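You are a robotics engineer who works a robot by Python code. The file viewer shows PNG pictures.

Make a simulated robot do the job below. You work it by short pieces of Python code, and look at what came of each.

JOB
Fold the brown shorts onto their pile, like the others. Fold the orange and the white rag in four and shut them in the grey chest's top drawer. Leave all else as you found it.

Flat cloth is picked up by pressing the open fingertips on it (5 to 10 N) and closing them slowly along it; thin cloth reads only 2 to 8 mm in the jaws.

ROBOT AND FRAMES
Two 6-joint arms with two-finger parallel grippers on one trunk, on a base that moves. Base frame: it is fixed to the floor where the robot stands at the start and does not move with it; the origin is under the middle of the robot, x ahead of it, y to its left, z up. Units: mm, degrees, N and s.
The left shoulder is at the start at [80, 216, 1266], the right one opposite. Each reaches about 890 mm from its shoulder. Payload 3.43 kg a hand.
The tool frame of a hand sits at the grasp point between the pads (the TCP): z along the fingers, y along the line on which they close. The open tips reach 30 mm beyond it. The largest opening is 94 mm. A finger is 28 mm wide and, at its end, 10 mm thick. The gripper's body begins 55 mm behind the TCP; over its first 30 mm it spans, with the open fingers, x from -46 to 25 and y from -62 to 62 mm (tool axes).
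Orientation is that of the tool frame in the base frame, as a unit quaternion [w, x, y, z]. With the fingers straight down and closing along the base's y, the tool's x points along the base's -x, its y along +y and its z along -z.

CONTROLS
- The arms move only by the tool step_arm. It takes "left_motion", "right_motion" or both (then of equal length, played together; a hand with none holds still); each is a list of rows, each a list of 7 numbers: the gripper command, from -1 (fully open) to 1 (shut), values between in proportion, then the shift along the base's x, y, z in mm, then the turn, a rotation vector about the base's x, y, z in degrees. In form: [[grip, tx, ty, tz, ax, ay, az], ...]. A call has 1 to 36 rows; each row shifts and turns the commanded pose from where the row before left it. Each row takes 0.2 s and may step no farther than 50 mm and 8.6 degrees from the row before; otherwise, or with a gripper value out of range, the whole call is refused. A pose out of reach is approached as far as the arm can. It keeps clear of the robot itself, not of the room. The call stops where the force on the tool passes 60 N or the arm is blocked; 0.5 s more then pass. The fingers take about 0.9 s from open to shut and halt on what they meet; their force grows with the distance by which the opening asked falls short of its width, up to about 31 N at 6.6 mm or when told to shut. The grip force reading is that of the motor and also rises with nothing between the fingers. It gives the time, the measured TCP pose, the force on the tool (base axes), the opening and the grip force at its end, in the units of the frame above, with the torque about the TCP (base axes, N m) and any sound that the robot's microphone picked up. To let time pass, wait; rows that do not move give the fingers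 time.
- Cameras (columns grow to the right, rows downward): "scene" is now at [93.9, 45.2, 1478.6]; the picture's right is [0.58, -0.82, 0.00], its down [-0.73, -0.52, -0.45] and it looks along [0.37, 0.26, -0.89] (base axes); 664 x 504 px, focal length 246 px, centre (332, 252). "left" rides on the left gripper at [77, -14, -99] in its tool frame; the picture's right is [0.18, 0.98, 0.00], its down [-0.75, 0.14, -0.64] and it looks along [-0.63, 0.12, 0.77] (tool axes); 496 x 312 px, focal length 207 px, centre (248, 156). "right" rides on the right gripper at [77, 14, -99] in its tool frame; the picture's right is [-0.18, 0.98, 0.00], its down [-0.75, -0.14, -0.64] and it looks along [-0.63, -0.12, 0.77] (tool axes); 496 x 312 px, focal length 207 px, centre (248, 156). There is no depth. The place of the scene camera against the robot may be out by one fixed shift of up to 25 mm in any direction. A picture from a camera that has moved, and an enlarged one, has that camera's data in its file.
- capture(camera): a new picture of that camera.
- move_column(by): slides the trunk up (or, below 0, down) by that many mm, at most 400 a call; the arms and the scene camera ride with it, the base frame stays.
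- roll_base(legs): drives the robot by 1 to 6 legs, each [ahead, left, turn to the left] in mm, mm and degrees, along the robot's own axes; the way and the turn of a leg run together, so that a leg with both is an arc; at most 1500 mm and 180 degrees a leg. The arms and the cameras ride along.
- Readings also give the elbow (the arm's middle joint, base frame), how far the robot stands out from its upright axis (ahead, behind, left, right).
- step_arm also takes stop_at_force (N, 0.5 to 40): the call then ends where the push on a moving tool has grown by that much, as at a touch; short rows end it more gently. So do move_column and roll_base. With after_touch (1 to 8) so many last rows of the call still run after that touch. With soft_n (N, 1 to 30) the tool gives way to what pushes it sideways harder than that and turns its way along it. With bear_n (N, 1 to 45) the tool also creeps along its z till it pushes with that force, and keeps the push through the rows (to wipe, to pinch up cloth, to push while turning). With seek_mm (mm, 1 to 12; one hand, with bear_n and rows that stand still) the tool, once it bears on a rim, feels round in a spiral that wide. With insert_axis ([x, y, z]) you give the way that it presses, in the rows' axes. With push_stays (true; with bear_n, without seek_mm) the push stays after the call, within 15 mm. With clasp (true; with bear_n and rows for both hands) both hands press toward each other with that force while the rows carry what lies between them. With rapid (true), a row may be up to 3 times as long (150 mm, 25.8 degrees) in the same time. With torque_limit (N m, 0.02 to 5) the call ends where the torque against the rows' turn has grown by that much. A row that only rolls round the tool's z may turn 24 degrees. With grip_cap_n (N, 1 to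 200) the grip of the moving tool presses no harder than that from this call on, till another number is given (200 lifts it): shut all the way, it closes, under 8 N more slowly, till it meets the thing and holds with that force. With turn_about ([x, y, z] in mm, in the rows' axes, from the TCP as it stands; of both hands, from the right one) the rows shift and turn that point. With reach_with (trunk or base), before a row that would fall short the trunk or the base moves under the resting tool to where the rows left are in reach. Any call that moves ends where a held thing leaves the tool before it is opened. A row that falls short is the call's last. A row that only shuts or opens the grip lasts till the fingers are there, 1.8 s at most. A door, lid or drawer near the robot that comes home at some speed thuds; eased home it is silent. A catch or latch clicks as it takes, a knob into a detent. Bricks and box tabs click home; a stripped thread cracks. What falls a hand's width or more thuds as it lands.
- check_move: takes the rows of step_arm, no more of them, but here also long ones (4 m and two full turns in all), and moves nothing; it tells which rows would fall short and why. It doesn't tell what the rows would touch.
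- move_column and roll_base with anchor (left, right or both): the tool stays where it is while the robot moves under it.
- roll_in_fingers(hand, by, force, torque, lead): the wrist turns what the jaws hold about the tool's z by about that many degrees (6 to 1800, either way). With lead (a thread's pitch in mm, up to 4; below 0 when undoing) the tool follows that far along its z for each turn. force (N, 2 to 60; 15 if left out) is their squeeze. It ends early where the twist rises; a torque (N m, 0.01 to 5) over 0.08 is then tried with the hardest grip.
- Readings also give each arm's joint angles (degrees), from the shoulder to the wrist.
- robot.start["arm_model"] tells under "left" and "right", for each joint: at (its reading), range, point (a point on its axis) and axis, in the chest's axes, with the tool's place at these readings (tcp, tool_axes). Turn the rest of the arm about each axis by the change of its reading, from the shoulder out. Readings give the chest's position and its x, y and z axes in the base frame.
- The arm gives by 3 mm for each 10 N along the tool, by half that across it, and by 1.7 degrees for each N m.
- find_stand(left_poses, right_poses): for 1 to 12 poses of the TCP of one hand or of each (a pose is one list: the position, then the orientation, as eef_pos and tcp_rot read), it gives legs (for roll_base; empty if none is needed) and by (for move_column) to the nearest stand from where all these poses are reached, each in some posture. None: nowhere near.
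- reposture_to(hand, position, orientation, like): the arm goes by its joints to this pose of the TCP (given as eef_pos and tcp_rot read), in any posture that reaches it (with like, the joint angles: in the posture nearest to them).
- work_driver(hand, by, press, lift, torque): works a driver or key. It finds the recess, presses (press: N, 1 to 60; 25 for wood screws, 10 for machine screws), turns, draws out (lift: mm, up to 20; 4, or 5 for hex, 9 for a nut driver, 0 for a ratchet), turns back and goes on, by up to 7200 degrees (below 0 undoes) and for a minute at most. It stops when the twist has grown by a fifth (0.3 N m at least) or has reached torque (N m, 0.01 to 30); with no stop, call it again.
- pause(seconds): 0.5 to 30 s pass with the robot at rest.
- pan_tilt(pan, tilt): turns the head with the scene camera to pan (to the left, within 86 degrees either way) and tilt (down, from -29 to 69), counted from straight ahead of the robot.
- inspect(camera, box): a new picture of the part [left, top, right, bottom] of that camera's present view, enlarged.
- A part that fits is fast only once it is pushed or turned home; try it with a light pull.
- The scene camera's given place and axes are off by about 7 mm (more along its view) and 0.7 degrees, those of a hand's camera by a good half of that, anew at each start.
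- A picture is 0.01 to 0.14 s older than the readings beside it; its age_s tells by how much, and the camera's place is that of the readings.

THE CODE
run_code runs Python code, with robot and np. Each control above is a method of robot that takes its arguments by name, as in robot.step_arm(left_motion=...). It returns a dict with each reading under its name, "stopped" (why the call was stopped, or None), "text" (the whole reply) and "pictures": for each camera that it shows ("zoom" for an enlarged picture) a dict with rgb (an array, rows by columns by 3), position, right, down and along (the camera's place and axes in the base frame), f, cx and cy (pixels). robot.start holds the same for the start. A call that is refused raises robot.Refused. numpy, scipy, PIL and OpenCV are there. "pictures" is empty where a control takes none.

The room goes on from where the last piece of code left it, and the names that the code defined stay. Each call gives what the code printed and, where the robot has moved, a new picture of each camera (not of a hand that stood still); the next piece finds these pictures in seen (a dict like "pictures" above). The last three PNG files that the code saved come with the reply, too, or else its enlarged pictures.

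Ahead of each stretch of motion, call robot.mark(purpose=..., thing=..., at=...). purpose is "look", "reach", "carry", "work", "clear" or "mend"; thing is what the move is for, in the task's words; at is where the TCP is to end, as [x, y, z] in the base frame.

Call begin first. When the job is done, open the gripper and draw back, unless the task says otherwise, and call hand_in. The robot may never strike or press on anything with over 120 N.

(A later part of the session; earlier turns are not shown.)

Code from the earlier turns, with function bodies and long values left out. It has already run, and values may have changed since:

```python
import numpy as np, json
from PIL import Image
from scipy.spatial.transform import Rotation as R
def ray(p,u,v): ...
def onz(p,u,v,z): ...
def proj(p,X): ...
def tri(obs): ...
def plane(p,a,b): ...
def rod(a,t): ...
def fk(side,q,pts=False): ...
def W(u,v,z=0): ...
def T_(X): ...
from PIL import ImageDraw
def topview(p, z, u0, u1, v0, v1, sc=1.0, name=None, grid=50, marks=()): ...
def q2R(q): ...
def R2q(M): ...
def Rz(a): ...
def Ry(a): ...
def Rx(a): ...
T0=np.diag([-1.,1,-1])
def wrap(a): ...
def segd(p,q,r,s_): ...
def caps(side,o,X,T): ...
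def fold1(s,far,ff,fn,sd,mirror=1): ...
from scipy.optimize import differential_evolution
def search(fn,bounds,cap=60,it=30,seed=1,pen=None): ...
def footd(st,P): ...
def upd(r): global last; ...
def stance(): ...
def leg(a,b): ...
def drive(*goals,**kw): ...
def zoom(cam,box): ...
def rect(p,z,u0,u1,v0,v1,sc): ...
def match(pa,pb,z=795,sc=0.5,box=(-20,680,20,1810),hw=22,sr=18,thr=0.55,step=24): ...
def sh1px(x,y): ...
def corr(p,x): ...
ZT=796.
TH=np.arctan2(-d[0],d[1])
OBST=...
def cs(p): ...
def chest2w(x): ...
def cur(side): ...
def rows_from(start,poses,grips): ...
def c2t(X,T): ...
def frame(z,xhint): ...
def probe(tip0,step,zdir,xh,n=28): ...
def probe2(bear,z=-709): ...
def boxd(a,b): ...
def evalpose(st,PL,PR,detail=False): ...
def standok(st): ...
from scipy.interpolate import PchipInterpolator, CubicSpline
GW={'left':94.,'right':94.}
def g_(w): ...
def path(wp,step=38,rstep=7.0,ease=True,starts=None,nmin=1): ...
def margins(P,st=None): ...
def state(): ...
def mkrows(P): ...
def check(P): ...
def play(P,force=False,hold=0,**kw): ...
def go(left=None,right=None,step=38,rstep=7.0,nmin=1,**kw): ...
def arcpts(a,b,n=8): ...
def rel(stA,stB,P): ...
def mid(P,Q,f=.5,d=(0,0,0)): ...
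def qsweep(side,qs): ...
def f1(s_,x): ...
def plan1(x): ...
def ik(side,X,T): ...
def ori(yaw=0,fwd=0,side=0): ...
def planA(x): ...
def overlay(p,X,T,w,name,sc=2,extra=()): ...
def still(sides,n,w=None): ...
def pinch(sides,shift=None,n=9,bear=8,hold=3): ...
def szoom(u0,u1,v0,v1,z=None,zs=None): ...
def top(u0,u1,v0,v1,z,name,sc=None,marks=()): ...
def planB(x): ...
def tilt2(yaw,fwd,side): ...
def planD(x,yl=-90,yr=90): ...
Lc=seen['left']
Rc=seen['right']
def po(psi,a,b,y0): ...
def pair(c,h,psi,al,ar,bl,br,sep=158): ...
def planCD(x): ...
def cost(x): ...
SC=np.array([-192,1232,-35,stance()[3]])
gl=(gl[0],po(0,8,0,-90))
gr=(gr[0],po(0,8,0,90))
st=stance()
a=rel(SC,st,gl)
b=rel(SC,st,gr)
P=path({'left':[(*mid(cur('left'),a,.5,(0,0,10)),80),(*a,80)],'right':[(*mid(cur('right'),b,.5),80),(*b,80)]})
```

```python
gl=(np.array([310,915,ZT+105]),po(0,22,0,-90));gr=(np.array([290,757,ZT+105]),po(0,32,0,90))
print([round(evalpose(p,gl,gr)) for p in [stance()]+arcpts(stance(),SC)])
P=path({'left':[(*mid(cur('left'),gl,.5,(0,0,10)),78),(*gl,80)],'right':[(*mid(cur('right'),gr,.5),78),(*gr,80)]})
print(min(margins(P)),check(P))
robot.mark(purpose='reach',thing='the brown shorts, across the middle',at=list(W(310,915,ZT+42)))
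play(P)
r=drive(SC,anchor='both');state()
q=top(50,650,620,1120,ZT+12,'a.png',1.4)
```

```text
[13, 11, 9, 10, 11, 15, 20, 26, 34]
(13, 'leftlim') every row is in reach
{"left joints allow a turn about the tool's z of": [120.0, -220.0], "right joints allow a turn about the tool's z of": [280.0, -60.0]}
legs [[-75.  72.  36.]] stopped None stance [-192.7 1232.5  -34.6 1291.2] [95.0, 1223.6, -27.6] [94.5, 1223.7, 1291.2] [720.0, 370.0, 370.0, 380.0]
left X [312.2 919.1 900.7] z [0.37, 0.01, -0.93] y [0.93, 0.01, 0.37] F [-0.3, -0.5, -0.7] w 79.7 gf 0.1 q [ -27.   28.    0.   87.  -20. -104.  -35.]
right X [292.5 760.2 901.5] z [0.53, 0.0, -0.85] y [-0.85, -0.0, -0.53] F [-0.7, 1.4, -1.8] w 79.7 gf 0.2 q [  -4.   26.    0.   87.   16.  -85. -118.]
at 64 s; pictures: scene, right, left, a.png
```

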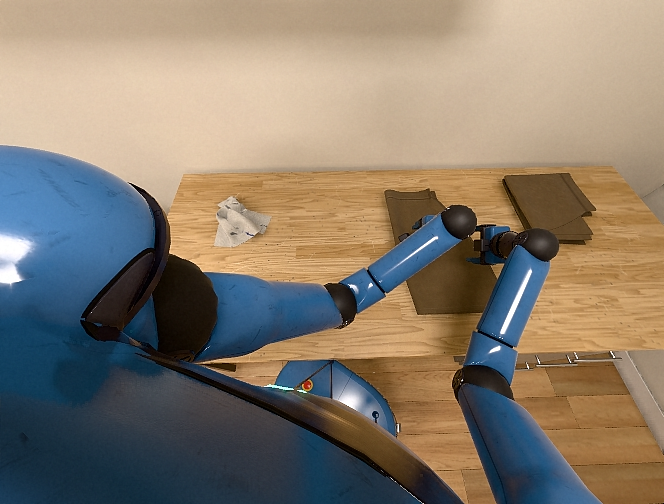

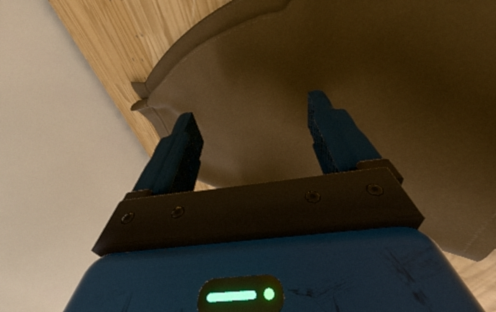

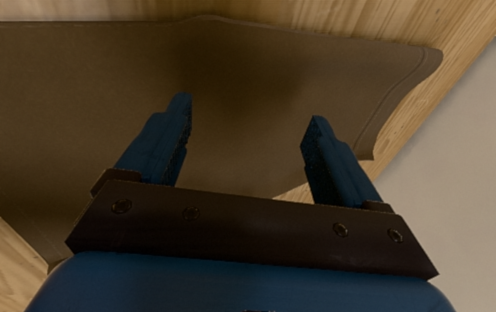

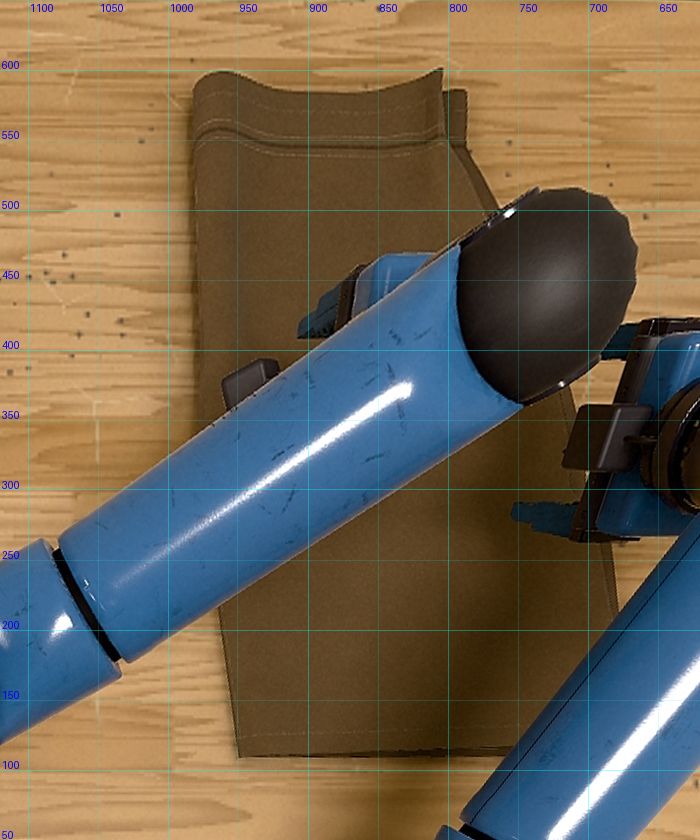

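```python
gl,gr=pair((310,836),53,0,0,0,0,0)
go(left=[([311,915,ZT+72],po(0,5,0,-90),82),(*gl,82)],right=[([308,757,ZT+72],po(0,5,0,90),82),(*gr,82)],step=15,rstep=5)
r=upd(robot.step_arm(**still(('left','right'),6),bear_n=9));state()
r=pinch(('left','right'),n=13,bear=9,hold=4)
a=zoom('left',[150,30,350,200]);b=zoom('right',[150,30,350,200])
```

```text
{"left joints allow a turn about the tool's z of": [130.0, -200.0], "right joints allow a turn about the tool's z of": [280.0, -50.0]}
left X [309.5 915.6 834.7] z [0.01, -0.0, -1.0] y [1.0, -0.0, 0.01] F [1.5, 0.0, 8.4] w 80.2 gf 1.3 q [ -20.   33.    0.   68.   -0. -102.  -35.]
right X [310.4 756.8 834.6] z [0.0, 0.0, -1.0] y [-1.0, -0.0, -0.0] F [-1.8, 1.9, 7.7] w 81.4 gf 0.1 q [ -10.   49.    0.   39.    0.  -88. -115.]
None
left X [308.9 915.3 835.1] z [0.01, -0.01, -1.0] y [1.0, -0.0, 0.01] F [2.0, -3.4, 8.4] w 10.0 gf 29.4 q [ -20.   33.    0.   69.    0. -102.  -35.]
right X [310.3 757.5 834.4] z [0.0, -0.0, -1.0] y [-1.0, -0.0, -0.0] F [-3.5, 3.1, 10.4] w 8.5 gf 17.0 q [ -10.   49.    0.   39.    0.  -88. -114.]
at 76 s; pictures: scene, right, left, 175_zoom.png, 176_zoom.png
```

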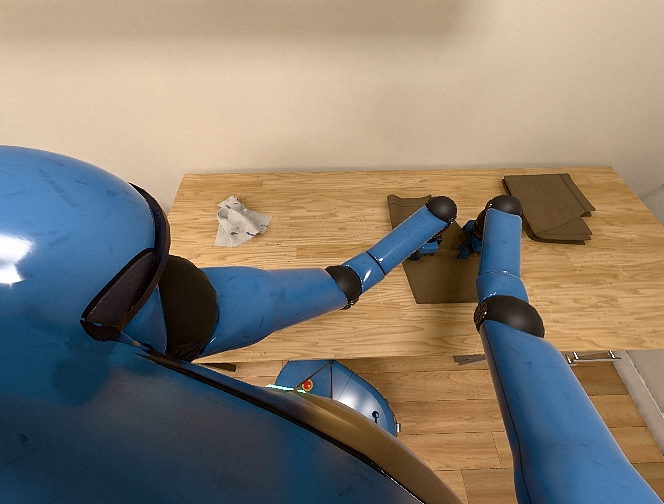

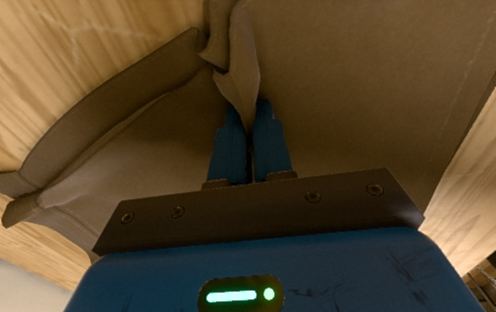

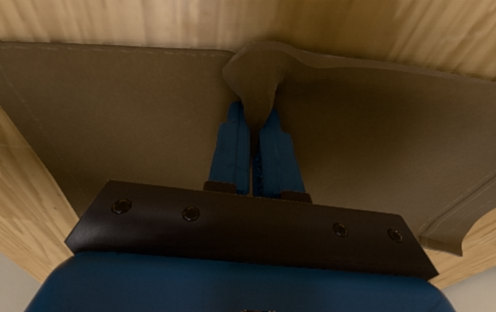

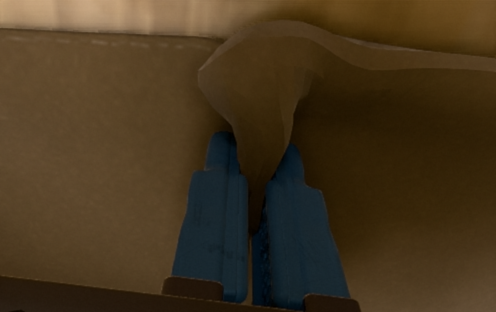

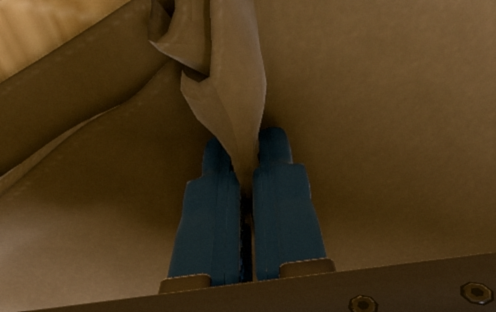

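```python
robot.mark(purpose='carry',thing='the brown shorts, to their pile',at=list(W(503,475,ZT+75)))
gl,gr=pair((310,836),125,0,14,14,0,0)
go(left=[(*gl,0)],right=[(*gr,0)],step=16);state()
a=zoom('scene',[370,170,560,320])
```

```text
{"left joints allow a turn about the tool's z of": [130.0, -200.0], "right joints allow a turn about the tool's z of": [280.0, -50.0]}
left X [310.8 914.9 915.6] z [0.24, 0.01, -0.97] y [0.97, -0.0, 0.24] F [1.1, -3.4, -2.5] w 8.8 gf 24.8 q [ -25.   32.    0.   84.  -13. -110.  -36.]
right X [309.8 757.2 914.5] z [0.24, 0.01, -0.97] y [-0.97, 0.0, -0.24] F [-3.0, 4.7, -2.9] w 8.3 gf 16.1 q [  -8.   40.    0.   71.    6.  -98. -115.]
at 78 s; pictures: scene, right, left, 180_zoom.png
```

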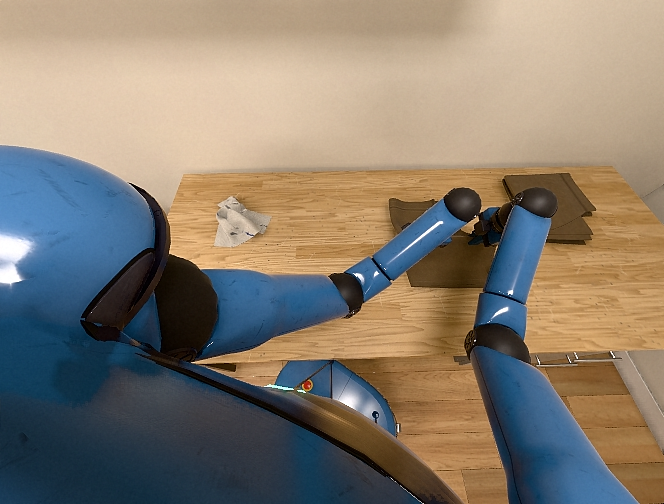

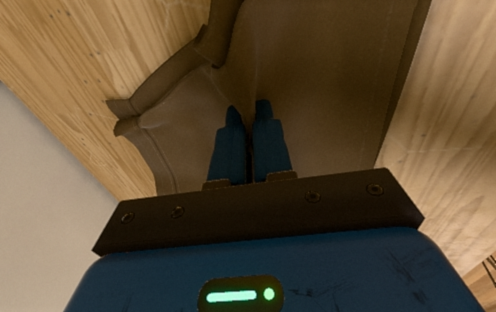

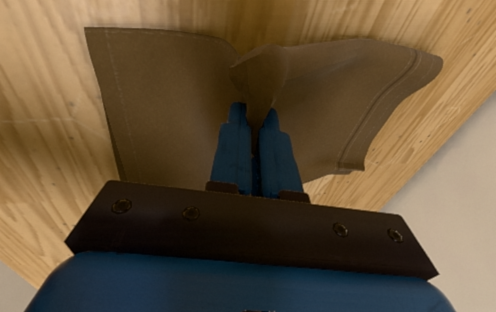

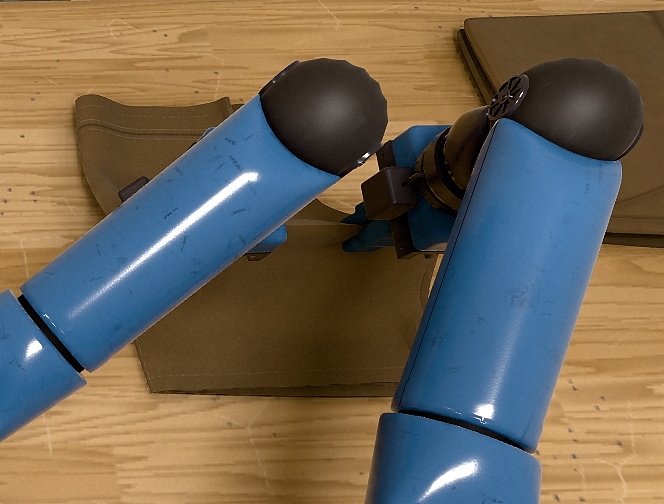

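```python
def pairp(c,z,psi,al,ar,bl,br,sep=156):
    d=Rz(psi)@[0,sep/2,0];c=np.array([c[0],c[1],z],float);TL=po(psi,al,bl,-90);TR=po(psi,ar,br,90)
    return (c+d-25*TL[:,2],TL),(c-d-25*TR[:,2],TR)
C=stance();UP=503
def planCD(x):
    D=np.r_[x[0:3],C[3]+x[3]];bl,br,a0l,a0r,a1l,a1r=x[4:10]
    s0=pairp((UP,255),1080,-90,a0l,a0r,bl,br);sC=tuple(rel(D,C,p) for p in s0)
    return [(C,pairp((x[12],x[13]),1000,-5,x[14],x[15],bl/3,br/3)),(C,pairp((x[10],x[11]),1075,-45,(x[14]+a0l)/2,(x[15]+a0r)/2,bl*.7,br*.7)),(C,sC),
       (D,pairp((UP,350),955,-90,(a0l+a1l)/2,(a0r+a1r)/2,bl,br)),(D,pairp((UP,468),845,-90,a1l,a1r,bl,br))]
def cost(x):
    P=planCD(x);ms=[evalpose(st,*p) for st,p in P]+[standok(P[-1][0])*2+10]
    return -min(min(ms),22)-0.05*np.mean(np.minimum(ms,40))+0.15*(x[4]+x[5])+0.04*(abs(x[8]-40)+abs(x[9]-40))+0.03*abs(x[3])+0.03*abs(x[6]-x[7])+0.01*np.hypot(x[12]-316,x[13]-836)+0.02*abs(x[2]-C[2])
res=differential_evolution(cost,[(-260,-170),(650,850),(-55,-25),(-120,0),(0,30),(0,30),(20,62),(20,62),(15,55),(15,55),(330,520),(600,850),(300,380),(760,850),(20,50),(20,50)],maxiter=120,popsize=5,seed=1,polish=False,recombination=.9,mutation=(.4,.8))
XD=res.x;P=planCD(res.x);print(res.x,-res.fun,standok(P[-1][0]),[{k:np.round(v) for k,v in evalpose(st,*p,True).items() if k.endswith('q') or v<35} for st,p in P])
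PP=path({'left':[(*P[i][1][0],0) for i in range(3)],'right':[(*P[i][1][1],0) for i in range(3)]},step=22,rstep=4.5)
print(margins(PP),check(PP))
print([round(np.linalg.norm(a[0]+25*a[1][:,2]-b[0]-25*b[1][:,2])) for a,b in zip(PP['left'][0],PP['right'][0])])
```

```text
[-191.1  717.6  -43.8   -5.     5.1   23.6   60.9   60.6   39.    18.7  451.3  734.4  332.8  819.7   38.4   36.2] 17.667230292680912 6.051406918690191 [{'leftlim': np.float64(27.0), 'leftq': array([ -32.,   34.,    0.,   95.,  -36., -106.,  -45.]), 'rightq': array([  -1.,   37.,    0.,   90.,   24.,  -97., -112.])}, {'leftq': array([-16.,  51.,   0.,  70.,  -8., -72., -84.]), 'rightq': array([ -6.,  43.,   0.,  85.,   4., -78., -80.])}, {'leftlim': np.float64(23.0), 'leftq': array([  10.,   62.,    0.,   42.,   48.,  -65., -148.]), 'rightq': array([-37.,  53.,   0.,  59., -51., -74., -23.])}, {'leftq': array([  16.,   49.,    0.,   51.,   42.,  -72., -152.]), 'rightq': array([-42.,  49.,   0.,  55., -36., -76., -11.])}, {'leftlim': np.float64(35.0), 'rightlim': np.float64(22.0), 'leftq': array([  23.,   40.,    0.,   54.,   35.,  -76., -160.]), 'rightq': array([-46.,  49.,   0.,  42., -20., -68.,   2.])}]
[(14, 'leftlim'), (12, 'leftlim'), (12, 'leftlim'), (13, 'leftlim'), (15, 'leftlim'), (19, 'leftlim'), (24, 'leftlim'), (29, 'leftlim'), (35, 'leftlim'), (42, 'leftlim'), (50, 'leftlim'), (60, 'leftlim'), (60, 'arms'), (61, 'arms'), (62, 'arms'), (65, 'arms'), (69, 'arms'), (74, 'arms'), (79, 'arms'), (79, 'leftlim'), (74, 'leftlim'), (70, 'leftlim'), (66, 'leftlim'), (62, 'leftlim'), (57, 'leftlim'), (53, 'leftlim'), (48, 'leftlim'), (43, 'leftlim'), (38, 'leftlim'), (32, 'leftlim'), (26, 'leftlim'), (23, 'leftlim')] every row is in reach
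[158, 159, 159, 158, 158, 157, 156, 155, 153, 151, 148, 146, 144, 143, 144, 146, 149, 153, 157, 160, 162, 163, 163, 163, 162, 161, 160, 159, 158, 157, 156, 156]
at 78 s; pictures: scene
```

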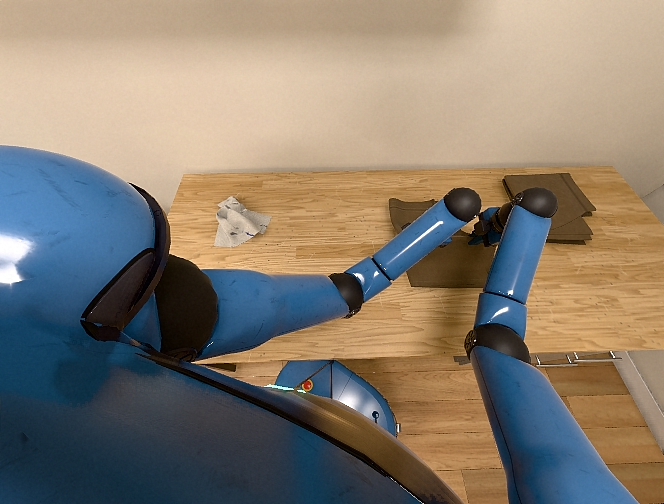

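```python
def ppath(fn,params,step=22,rstep=4.5,widths=None):
    """fn(param vector)->(PL,PR); smooth path through the params"""
    params=np.array(params,float);k=np.arange(len(params));d=[]
    for i in range(len(params)-1):
        a,b=fn(params[i]),fn(params[i+1]);d.append(max(.3,max(max(np.linalg.norm(p[0]-q[0])/step,np.degrees(R.from_matrix(p[1]@q[1].T).magnitude())/rstep) for p,q in zip(a,b) if p is not None)))
    t=np.r_[0,np.cumsum(d)];N=int(np.ceil(t[-1]))+1;w=np.ones(N);w[0]=w[-1]=.5;ts=np.clip(np.cumsum(w)/w.sum()*t[-1],0,t[-1])
    ps=[fn(p) for p in PchipInterpolator(t,params)(ts)];out={}
    for j,s_ in enumerate(('left','right')):
        if ps[0][j] is not None: out[s_]=([p[j] for p in ps],np.full(N,GW[s_]) if widths is None else np.interp(ts,t,widths[s_]))
    return out
fp=lambda p: pairp(p[0:2],p[2],p[3],p[4],p[5],p[6],p[7],p[8])
SD=np.array([-191,720,-43,C[3]]);dh=C[2]-SD[2]
cD=rel(SD,C,(np.array([UP,255,1085.]),T0))[0];print(cD,dh)
for bl,br in ((5,24),(10,20),(14,18)):
    print([round(evalpose(SD,*fp(p))) for p in ([UP,255,1085,-90,60,58,bl,br,155],[UP,350,955,-90,50,40,bl,br,155],[UP,468,845,-90,39,22,bl,br,155])])
PP=ppath(fp,[[316,836,891,0,14,14,0,0,157],[330,822,1000,-4,38,36,2,6,155],[450,760,1080,-42,50,47,6,14,155],[cD[0],cD[1],1085,-90+dh,60,58,9,21,155]])
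print(min(margins(PP)),len(PP['left'][0]))
play(PP);state()
a=zoom('scene',[370,110,600,290])
```

```text
[ 561.9  874.1 1085. ] 8.405296806904467
[18, 34, 22]
[28, 33, 10]
[15, 23, 4]
(14, 'leftlim') 25
{"left joints allow a turn about the tool's z of": [20.0, -310.0], "right joints allow a turn about the tool's z of": [190.0, -150.0]}
left X [ 632.3  906.7 1095.9] z [0.27, -0.83, -0.49] y [0.07, -0.49, 0.87] F [-3.8, -1.8, -1.9] w 7.6 gf 21.8 q [   8.   60.    0.   46.   44.  -63. -145.]
right X [ 474.8  881.7 1097. ] z [0.47, -0.73, -0.49] y [-0.08, 0.52, -0.85] F [2.1, -0.5, -3.6] w 8.2 gf 15.6 q [-37.  55.   0.  56. -50. -77. -22.]
at 84 s; pictures: scene, right, left, 186_zoom.png
```

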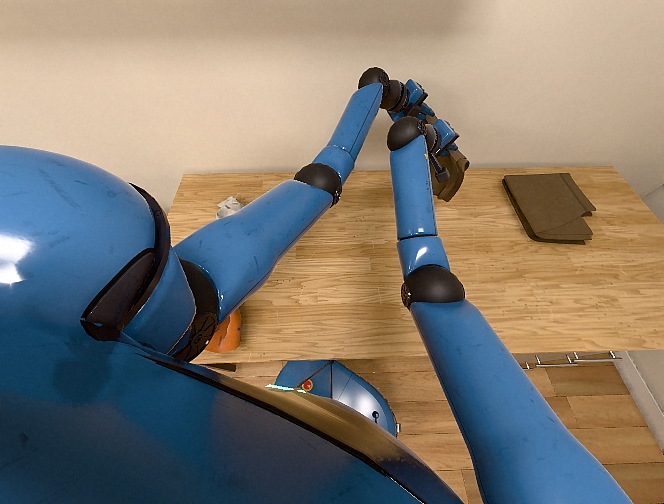

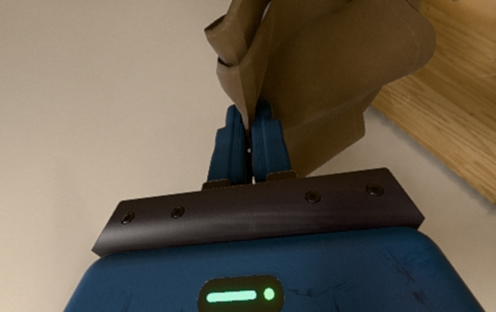

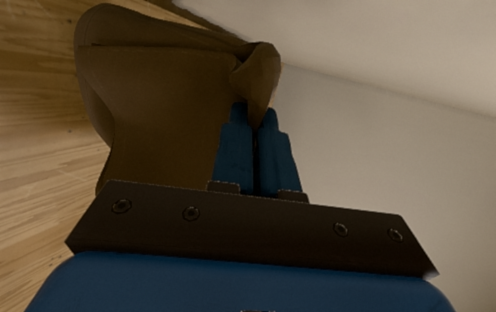

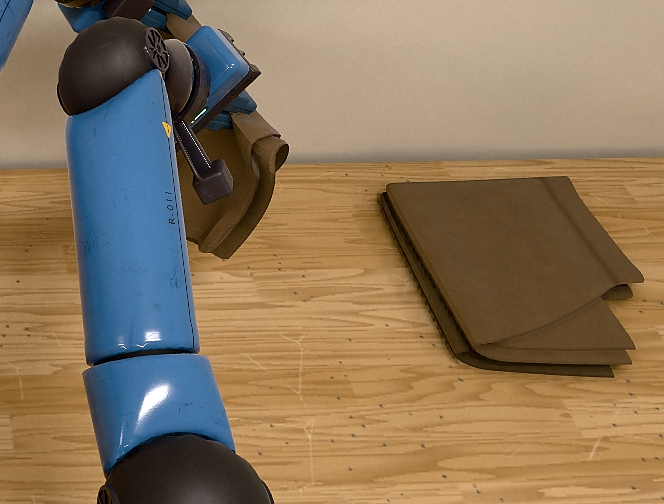

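```python
SD=np.array([-194,722,-43,C[3]])
print([round(standok(p)) for p in arcpts(stance(),SD)],[round(min(footd(p,o) for o in OBST)) for p in arcpts(stance(),SD)])
r=drive(SD);state()
a=zoom('scene',[370,70,600,290]);ZD=a
print(evalpose(stance(),cur('left'),cur('right'),True))
```

```text
[9, 5, 3, 2, 2, 3, 6, 9] [283, 329, 270, 215, 169, 126, 82, 37]
legs [[ 319. -400.   -8.]] stopped None stance [-199.4  723.5  -42.8 1291.2] [149.3, 717.4, -36.0] [149.0, 717.5, 1291.2] [900.0, 390.0, 370.0, 350.0]
left X [ 570.1  282.7 1096.4] z [0.15, -0.86, -0.49] y [0.0, -0.5, 0.87] F [-3.9, -2.1, -1.1] w 7.6 gf 22.1 q [   8.   60.    0.   46.   44.  -63. -144.]
right X [ 410.5  280.7 1097.4] z [0.36, -0.79, -0.49] y [-0.01, 0.53, -0.85] F [1.5, -0.1, -3.0] w 8.2 gf 15.6 q [-37.  55.   0.  56. -50. -77. -22.]
{'leftlim': np.float64(28.827075232459947), 'leftbody': np.float64(259.3274304593985), 'lefttable': np.float64(293.00782052764885), 'rightlim': np.float64(49.387519000550355), 'rightbody': np.float64(152.94924199265654), 'righttable': np.float64(264.28340979271593), 'arms': np.float64(32.19695101210769), 'leftq': array([   8.1,   60.3,    0. ,   46. ,   43.7,  -63.3, -144.5]), 'rightq': array([-36.6,  55.3,   0. ,  56.4, -50.3, -76.7, -22.5])}
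at 91 s; pictures: scene, right, left, 189_zoom.png
```

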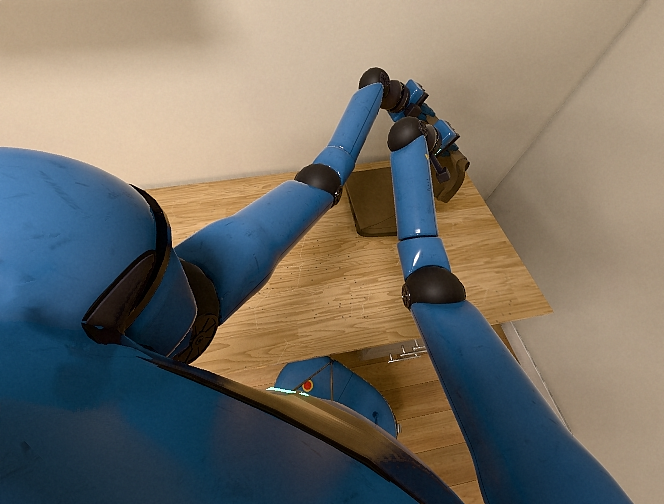

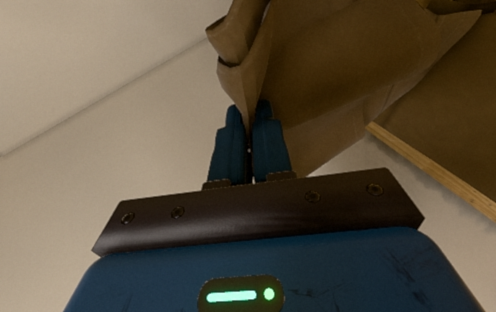

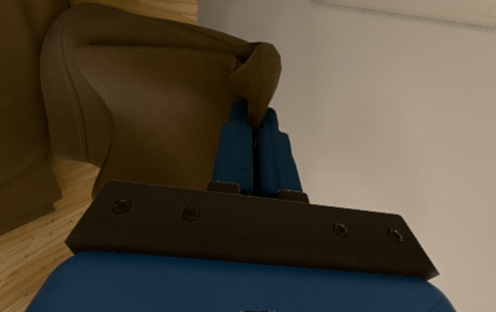

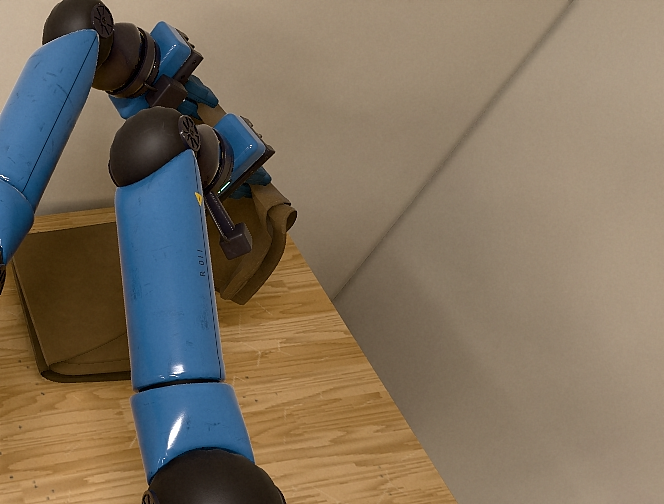

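```python
def bright(p,name,g=0.6,sc=2,pts=()):
    a=(255*(p['rgb']/255.)**g).astype(np.uint8);I=Image.fromarray(a).resize((a.shape[1]*sc,a.shape[0]*sc),Image.LANCZOS);d=ImageDraw.Draw(I)
    for e in pts:
        x,y=proj(p,W(*e))*sc;d.ellipse([x-3,y-3,x+3,y+3],outline='red');d.text((x+4,y),str(tuple(int(k) for k in e)),fill='red')
    I.save(name)
pts=[(650,239,825),(463,235,825),(643,503,827),(361,301,822),(650,239,860),(463,235,860)]
LD=seen['left'];RD=seen['right']
bright(LD,'a.png',pts=pts);bright(RD,'b.png',pts=pts);bright(cs(zoom('scene',[410,110,490,215])),'c.png',pts=pts)
```

```text
at 94 s; pictures: a.png, b.png, c.png
```

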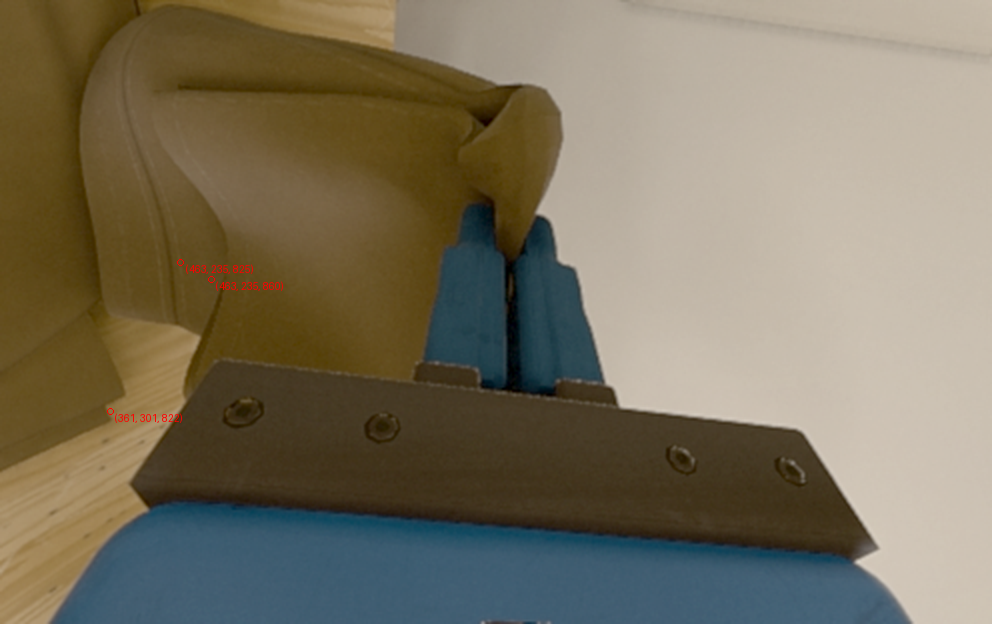

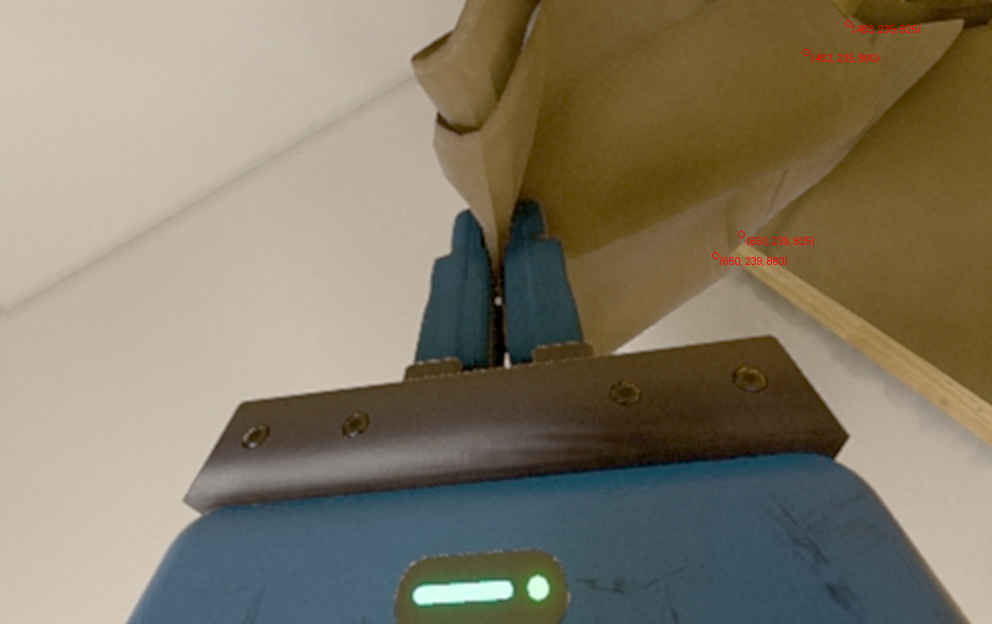

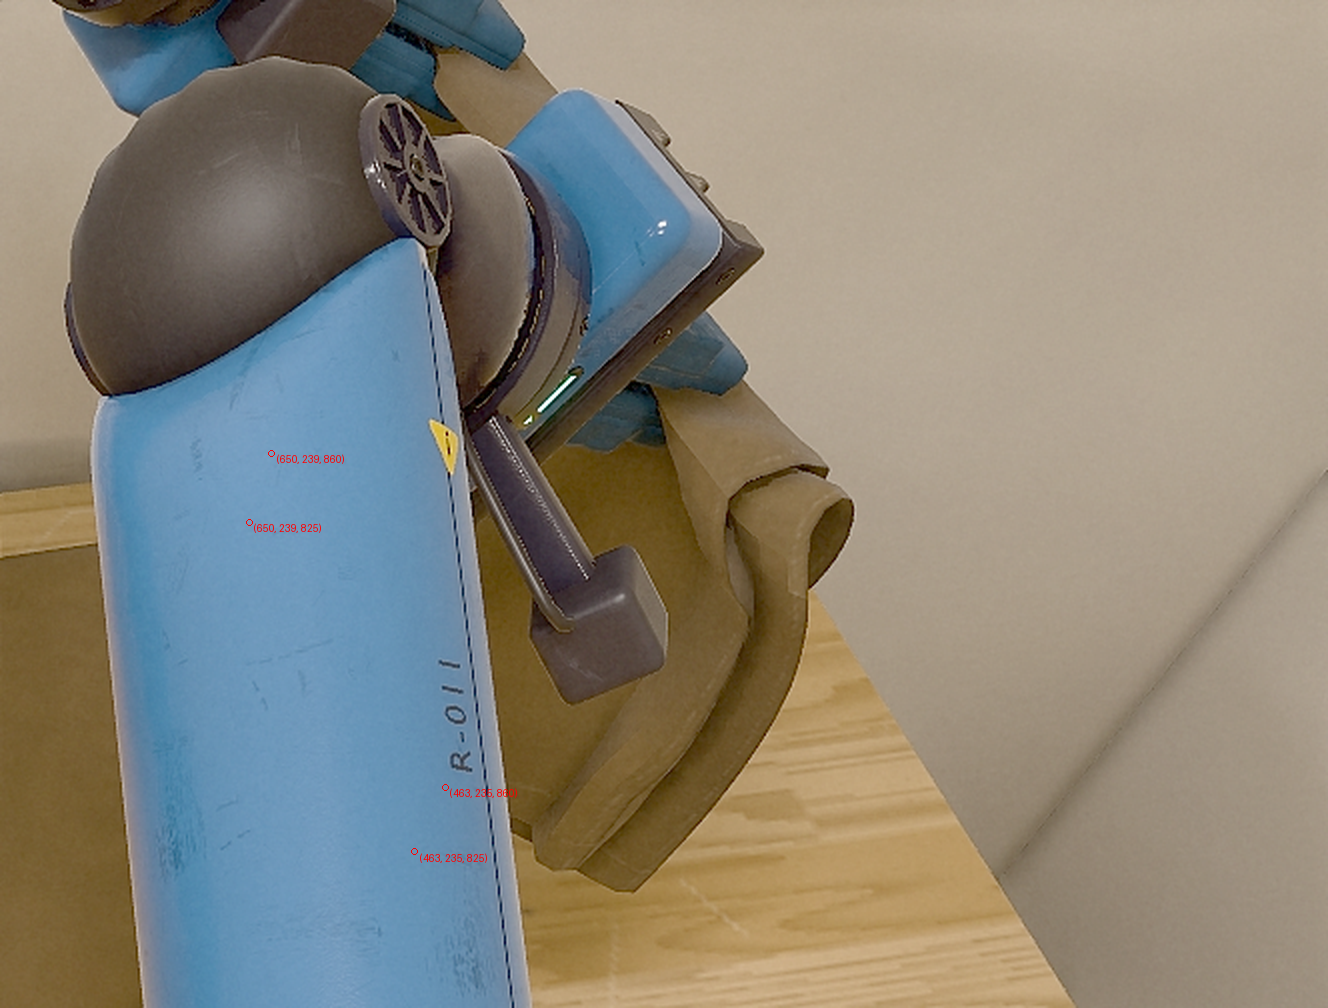

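```python
for z in (845,860,880):
    print(z,'waist',[T_(onz(LD,u/2,v/2,z)) for u,v in ((160,8),(95,60),(80,140),(92,230),(105,315))])
for z in (920,940):
    print(z,'hem',[T_(onz(LD,u/2,v/2,z)) for u,v in ((160,95),(170,140),(225,230),(190,370))],[T_(onz(RD,u/2,v/2,z)) for u,v in ((962,20),(860,130),(735,265))])
```

```text
845 waist [array([621.4, 227.1, 845. ]), array([593.7, 262.4, 845. ]), array([555.8, 278.2, 845. ]), array([507.3, 285.3, 845. ]), array([452.8, 292.4, 845. ])]
860 waist [array([621.9, 235.1, 860. ]), array([595.6, 268.6, 860. ]), array([559.6, 283.6, 860. ]), array([513.6, 290.3, 860. ]), array([461.9, 297.1, 860. ])]
880 waist [array([622.5, 245.8, 880. ]), array([598.1, 276.9, 880. ]), array([564.7, 290.8, 880. ]), array([522., 297., 880.]), array([474. , 303.3, 880. ])]
920 hem [array([591.8, 273.7, 920. ]), array([573.4, 273.4, 920. ]), array([525.8, 255.4, 920. ]), array([447.1, 287.7, 920. ])] [array([400.5, 301.3, 920. ]), array([446.1, 294.9, 920. ]), array([565.6, 278.1, 920. ])]
940 hem [array([595.4, 283.8, 940. ]), array([578.6, 283.5, 940. ]), array([535.4, 267.1, 940. ]), array([463.9, 296.5, 940. ])] [array([390.7, 305.4, 940. ]), array([431.8, 299.6, 940. ]), array([539.2, 284.5, 940. ])]
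at 94 s; pictures: none, as the robot has not moved
```

```python
UP=505
PP=ppath(fp,[[496.5,261,1084.5,-90,60,58,9,21,155],[502,222,1080,-90,64,62,16,22,155],[UP,208,1066,-90,65,63,17,22,155],[UP,252,1038,-90,60,57,13,21,155],[UP,350,945,-90,50,42,9,21,155]],step=16)
print(margins(PP))
play(PP);state()
bright(seen['left'],'a.png');bright(seen['right'],'b.png');bright(cs(zoom('scene',[335,130,495,250])),'c.png',sc=1)
```

```text
[(29, 'leftlim'), (26, 'arms'), (22, 'arms'), (13, 'leftlim'), (10, 'leftlim'), (13, 'leftlim'), (17, 'leftlim'), (20, 'leftlim'), (23, 'leftlim'), (25, 'arms'), (26, 'arms'), (26, 'arms'), (27, 'arms'), (27, 'arms'), (27, 'rightlim'), (25, 'rightlim'), (24, 'rightlim')]
{"left joints allow a turn about the tool's z of": [20.0, -320.0], "right joints allow a turn about the tool's z of": [170.0, -160.0]}
left X [577.9 368.3 961. ] z [0.16, -0.76, -0.64] y [-0.0, -0.64, 0.77] F [-2.0, -2.1, -0.6] w 7.6 gf 21.6 q [  14.   50.    0.   48.   40.  -66. -153.]
right X [418.6 365.2 962.3] z [0.36, -0.63, -0.69] y [0.0, 0.74, -0.67] F [1.8, -0.5, -2.1] w 8.0 gf 15.4 q [-41.  54.   0.  43. -40. -73.  -5.]
at 98 s; pictures: scene, right, left, a.png, b.png, c.png
```

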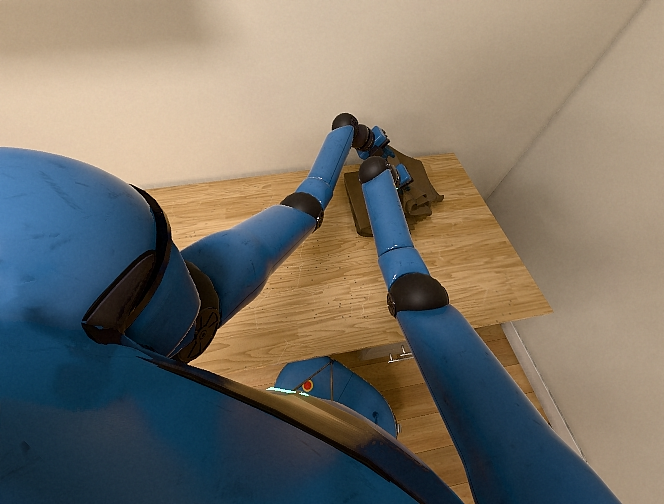

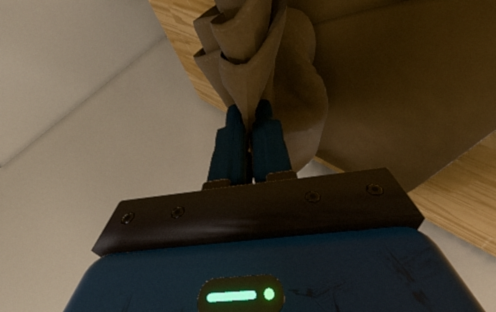

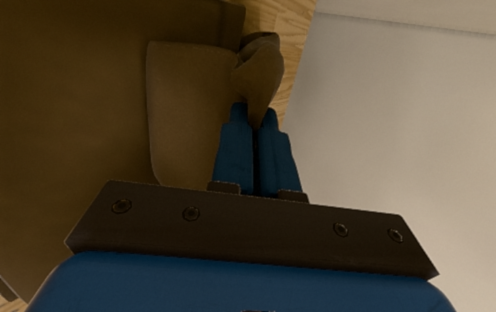

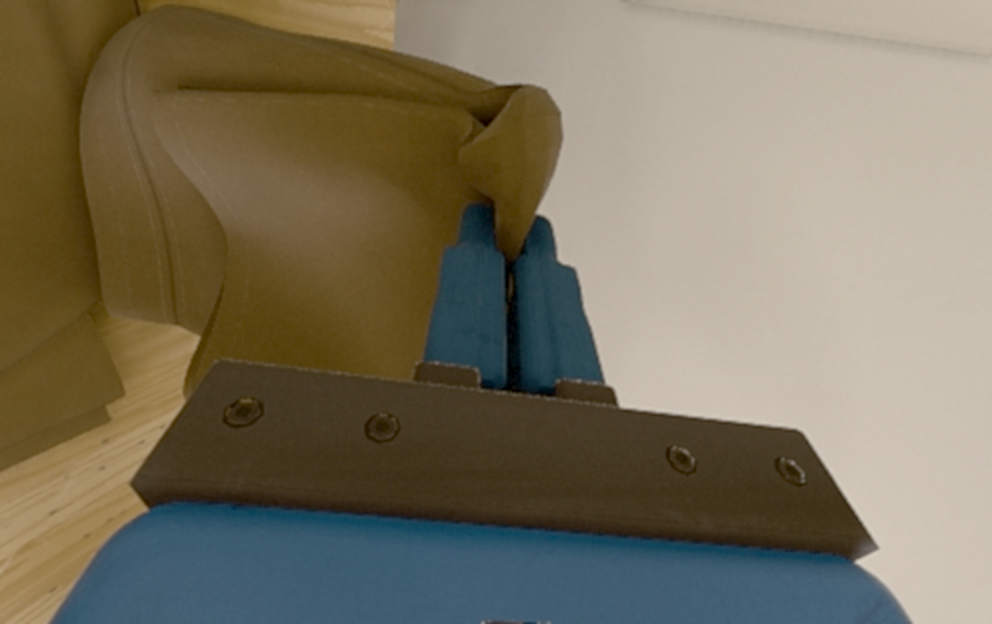

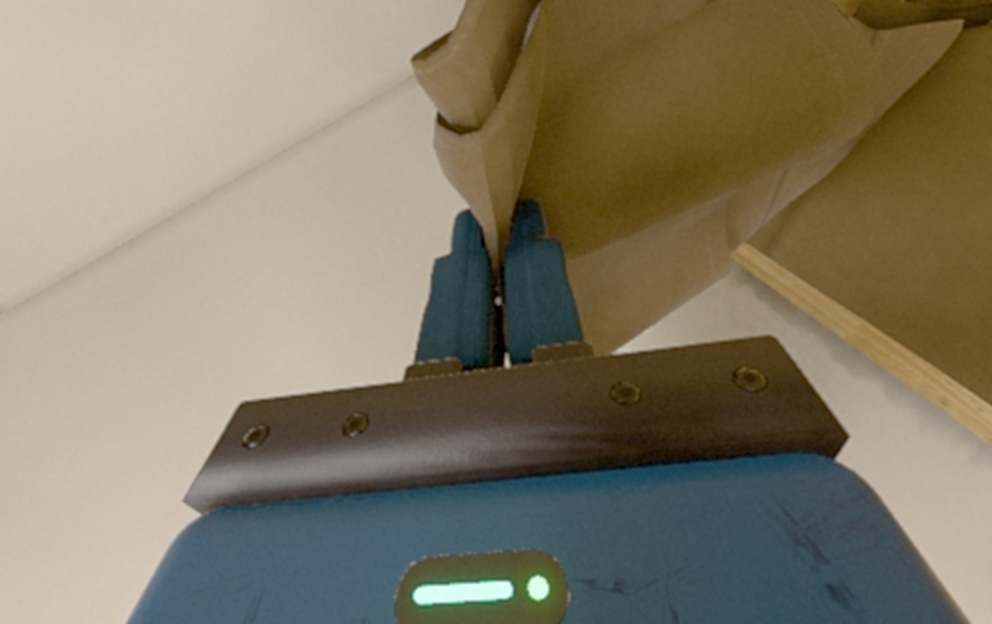

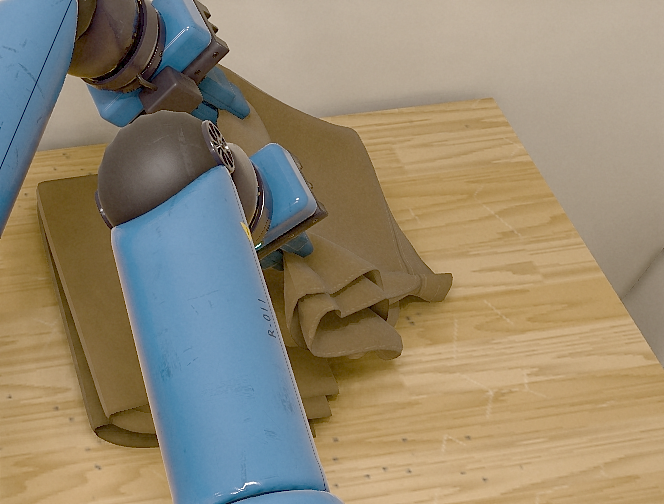

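```python
def cap(c): 
    p=robot.capture(camera=c)['pictures'][c]
    if c=='scene': p['head']=np.degrees(TH)+stance()[2];p=cs(p)
    return p
PP=ppath(fp,[[UP,350,945,-90,50,42,9,21,155],[UP,410,905,-90,45,33,9,22,155],[UP,455,868,-90,40,25,8,24,155]],step=16)
print(margins(PP))
play(PP);state()
bright(cap('left'),'a.png');bright(cap('right'),'b.png');bright(cs(zoom('scene',[320,130,480,250])),'c.png',sc=1)
```

```text
[(24, 'rightlim'), (23, 'rightlim'), (23, 'rightlim'), (22, 'rightlim'), (22, 'rightlim'), (21, 'rightlim'), (20, 'rightlim'), (20, 'rightlim'), (20, 'rightlim')]
{"left joints allow a turn about the tool's z of": [10.0, -330.0], "right joints allow a turn about the tool's z of": [170.0, -170.0]}
left X [578.4 471.3 886.8] z [0.14, -0.64, -0.76] y [0.0, -0.77, 0.64] F [-2.9, -2.6, 0.1] w 7.4 gf 22.0 q [  20.   42.    0.   54.   34.  -73. -158.]
right X [417.1 464.1 889.3] z [0.41, -0.38, -0.83] y [-0.0, 0.91, -0.42] F [2.8, -0.4, -1.1] w 8.0 gf 15.7 q [-46.  51.   0.  40. -26. -68.   2.]
at 100 s; pictures: scene, right, left, a.png, b.png, c.png
```

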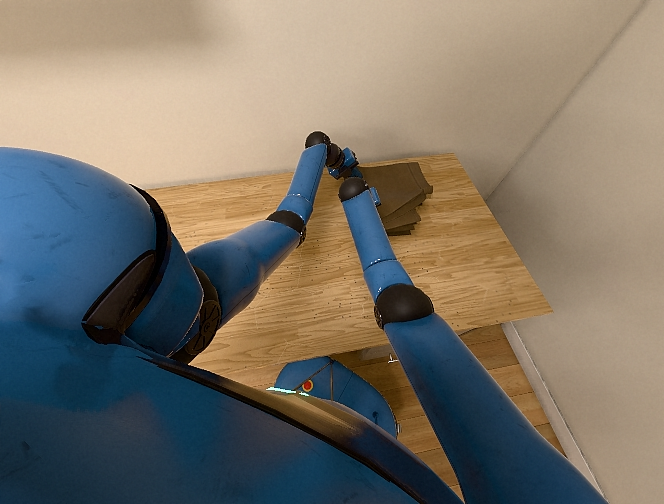

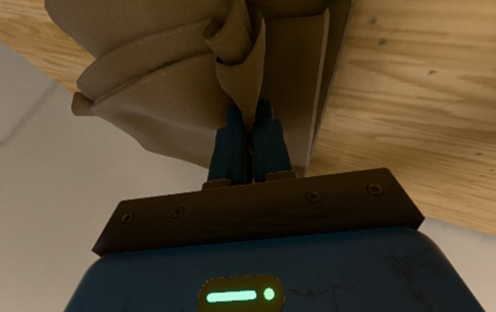

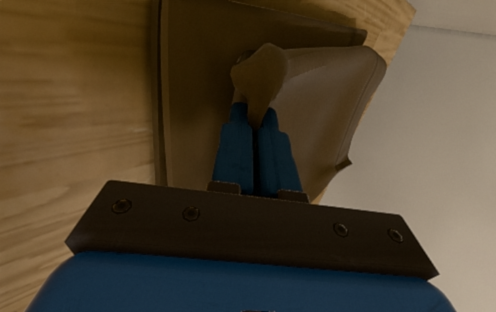

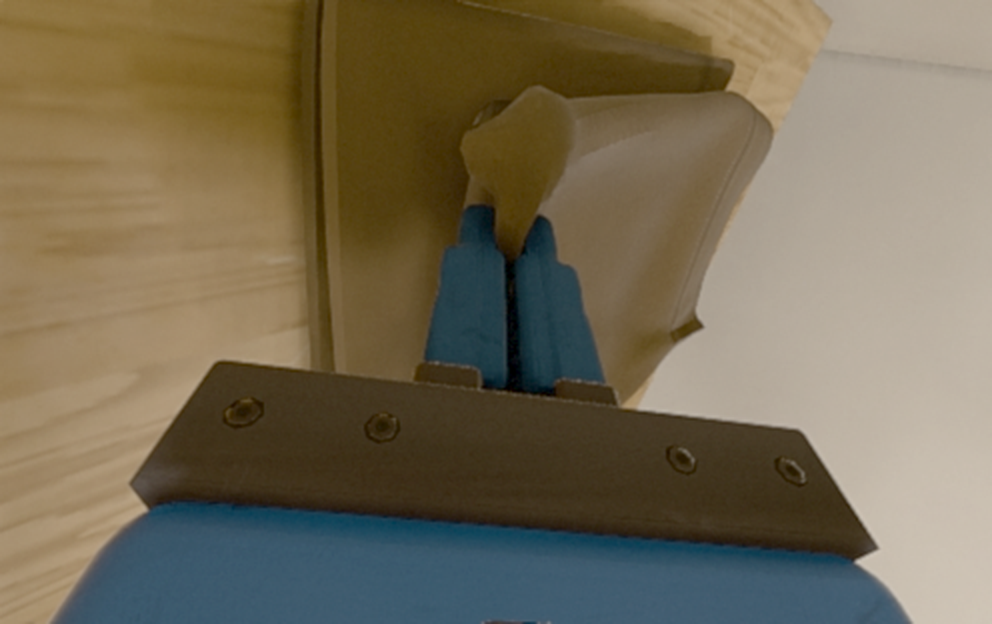

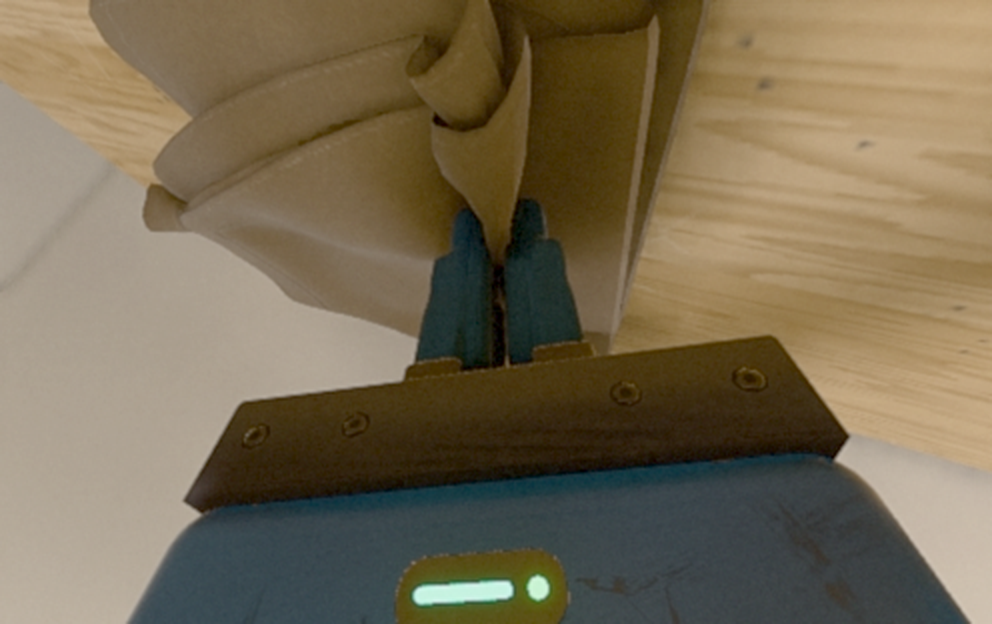

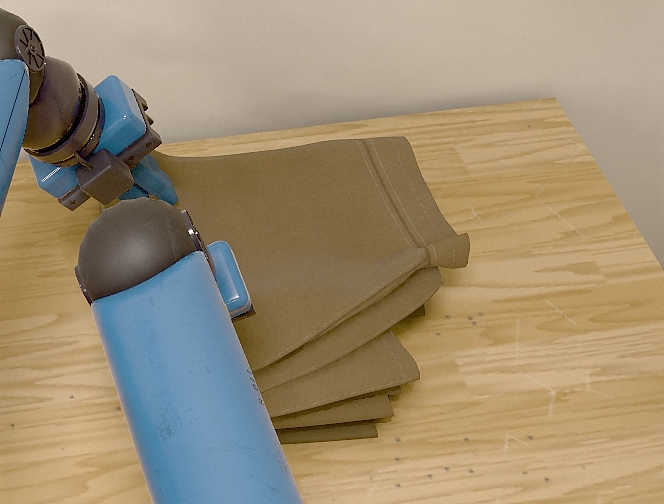

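```python
q=top(280,720,150,600,ZT+45,'a.png',1.9,marks=[(652,237),(463,233),(643,503),(361,300),(369,498)])
Lx=cap('left');print('pile far corners',T_(onz(Lx,366,31,825)),'shorts waist',T_(onz(Lx,370,47,850)),T_(onz(Lx,386,68,850)),'fold',T_(onz(Lx,166,50,825)))
```

```text
pile far corners [664.3 227.3 825. ] shorts waist [647.2 257.7 850. ] [626.5 161.6 850. ] fold [620.  494.4 825. ]
at 100 s; pictures: a.png
```

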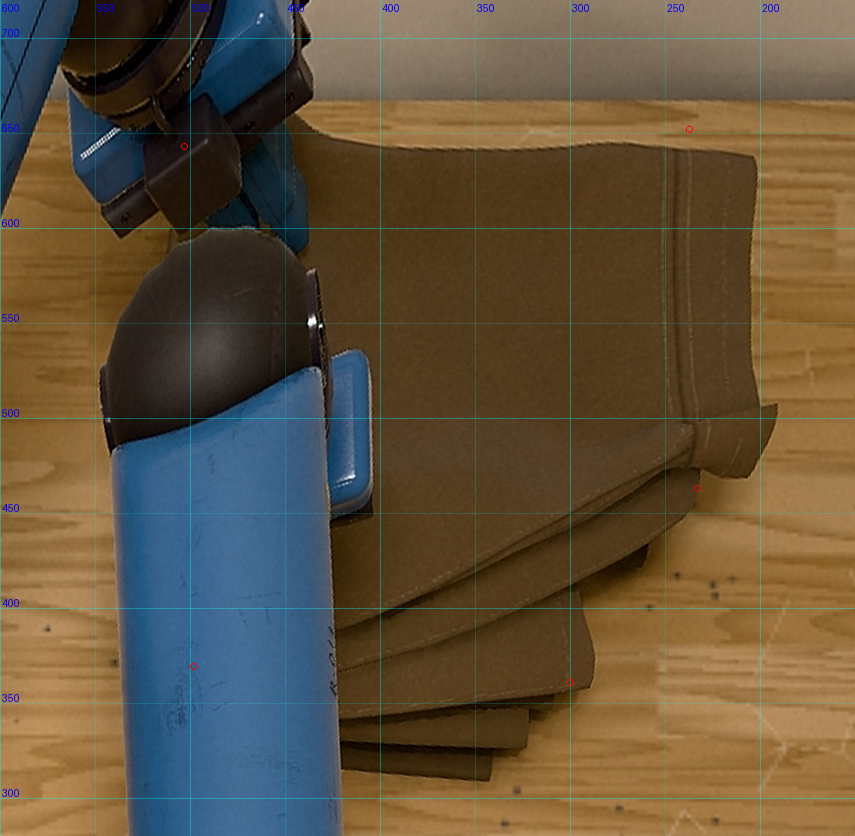

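```python
PP=ppath(fp,[[UP,455,868,-90,40,25,8,24,155],[UP+4,472,860,-90,46,30,8,24,155],[UP+5,481,851,-90,50,33,8,24,155]],step=9,rstep=3)
print(margins(PP))
play(PP);state()
q=top(280,720,150,600,ZT+45,'a.png',1.9,marks=[(652,237),(463,233),(643,503),(361,300),(369,498)])
bright(cap('left'),'b.png');bright(cap('right'),'c.png')
```

```text
[(17, 'rightlim'), (13, 'rightlim'), (9, 'rightlim'), (5, 'rightlim'), (-43, 'rightreach'), (-45, 'rightreach')]
{"left joints allow a turn about the tool's z of": [0.0, -340.0], "right joints allow a turn about the tool's z of": [0.0, 0.0]}
left X [584.1 499.3 867.3] z [0.14, -0.76, -0.64] y [-0.0, -0.64, 0.76] F [-4.4, -3.2, 0.0] w 7.6 gf 20.9 q [  26.   40.    0.   51.   47.  -69. -168.]
right X [421.4 492.8 871.7] z [0.4, -0.5, -0.77] y [-0.0, 0.84, -0.54] F [3.3, -1.3, 0.8] w 8.3 gf 16.0 q [-50.  62.   0.  12. -40. -58.  18.]
at 102 s; pictures: scene, right, left, a.png, b.png, c.png
```

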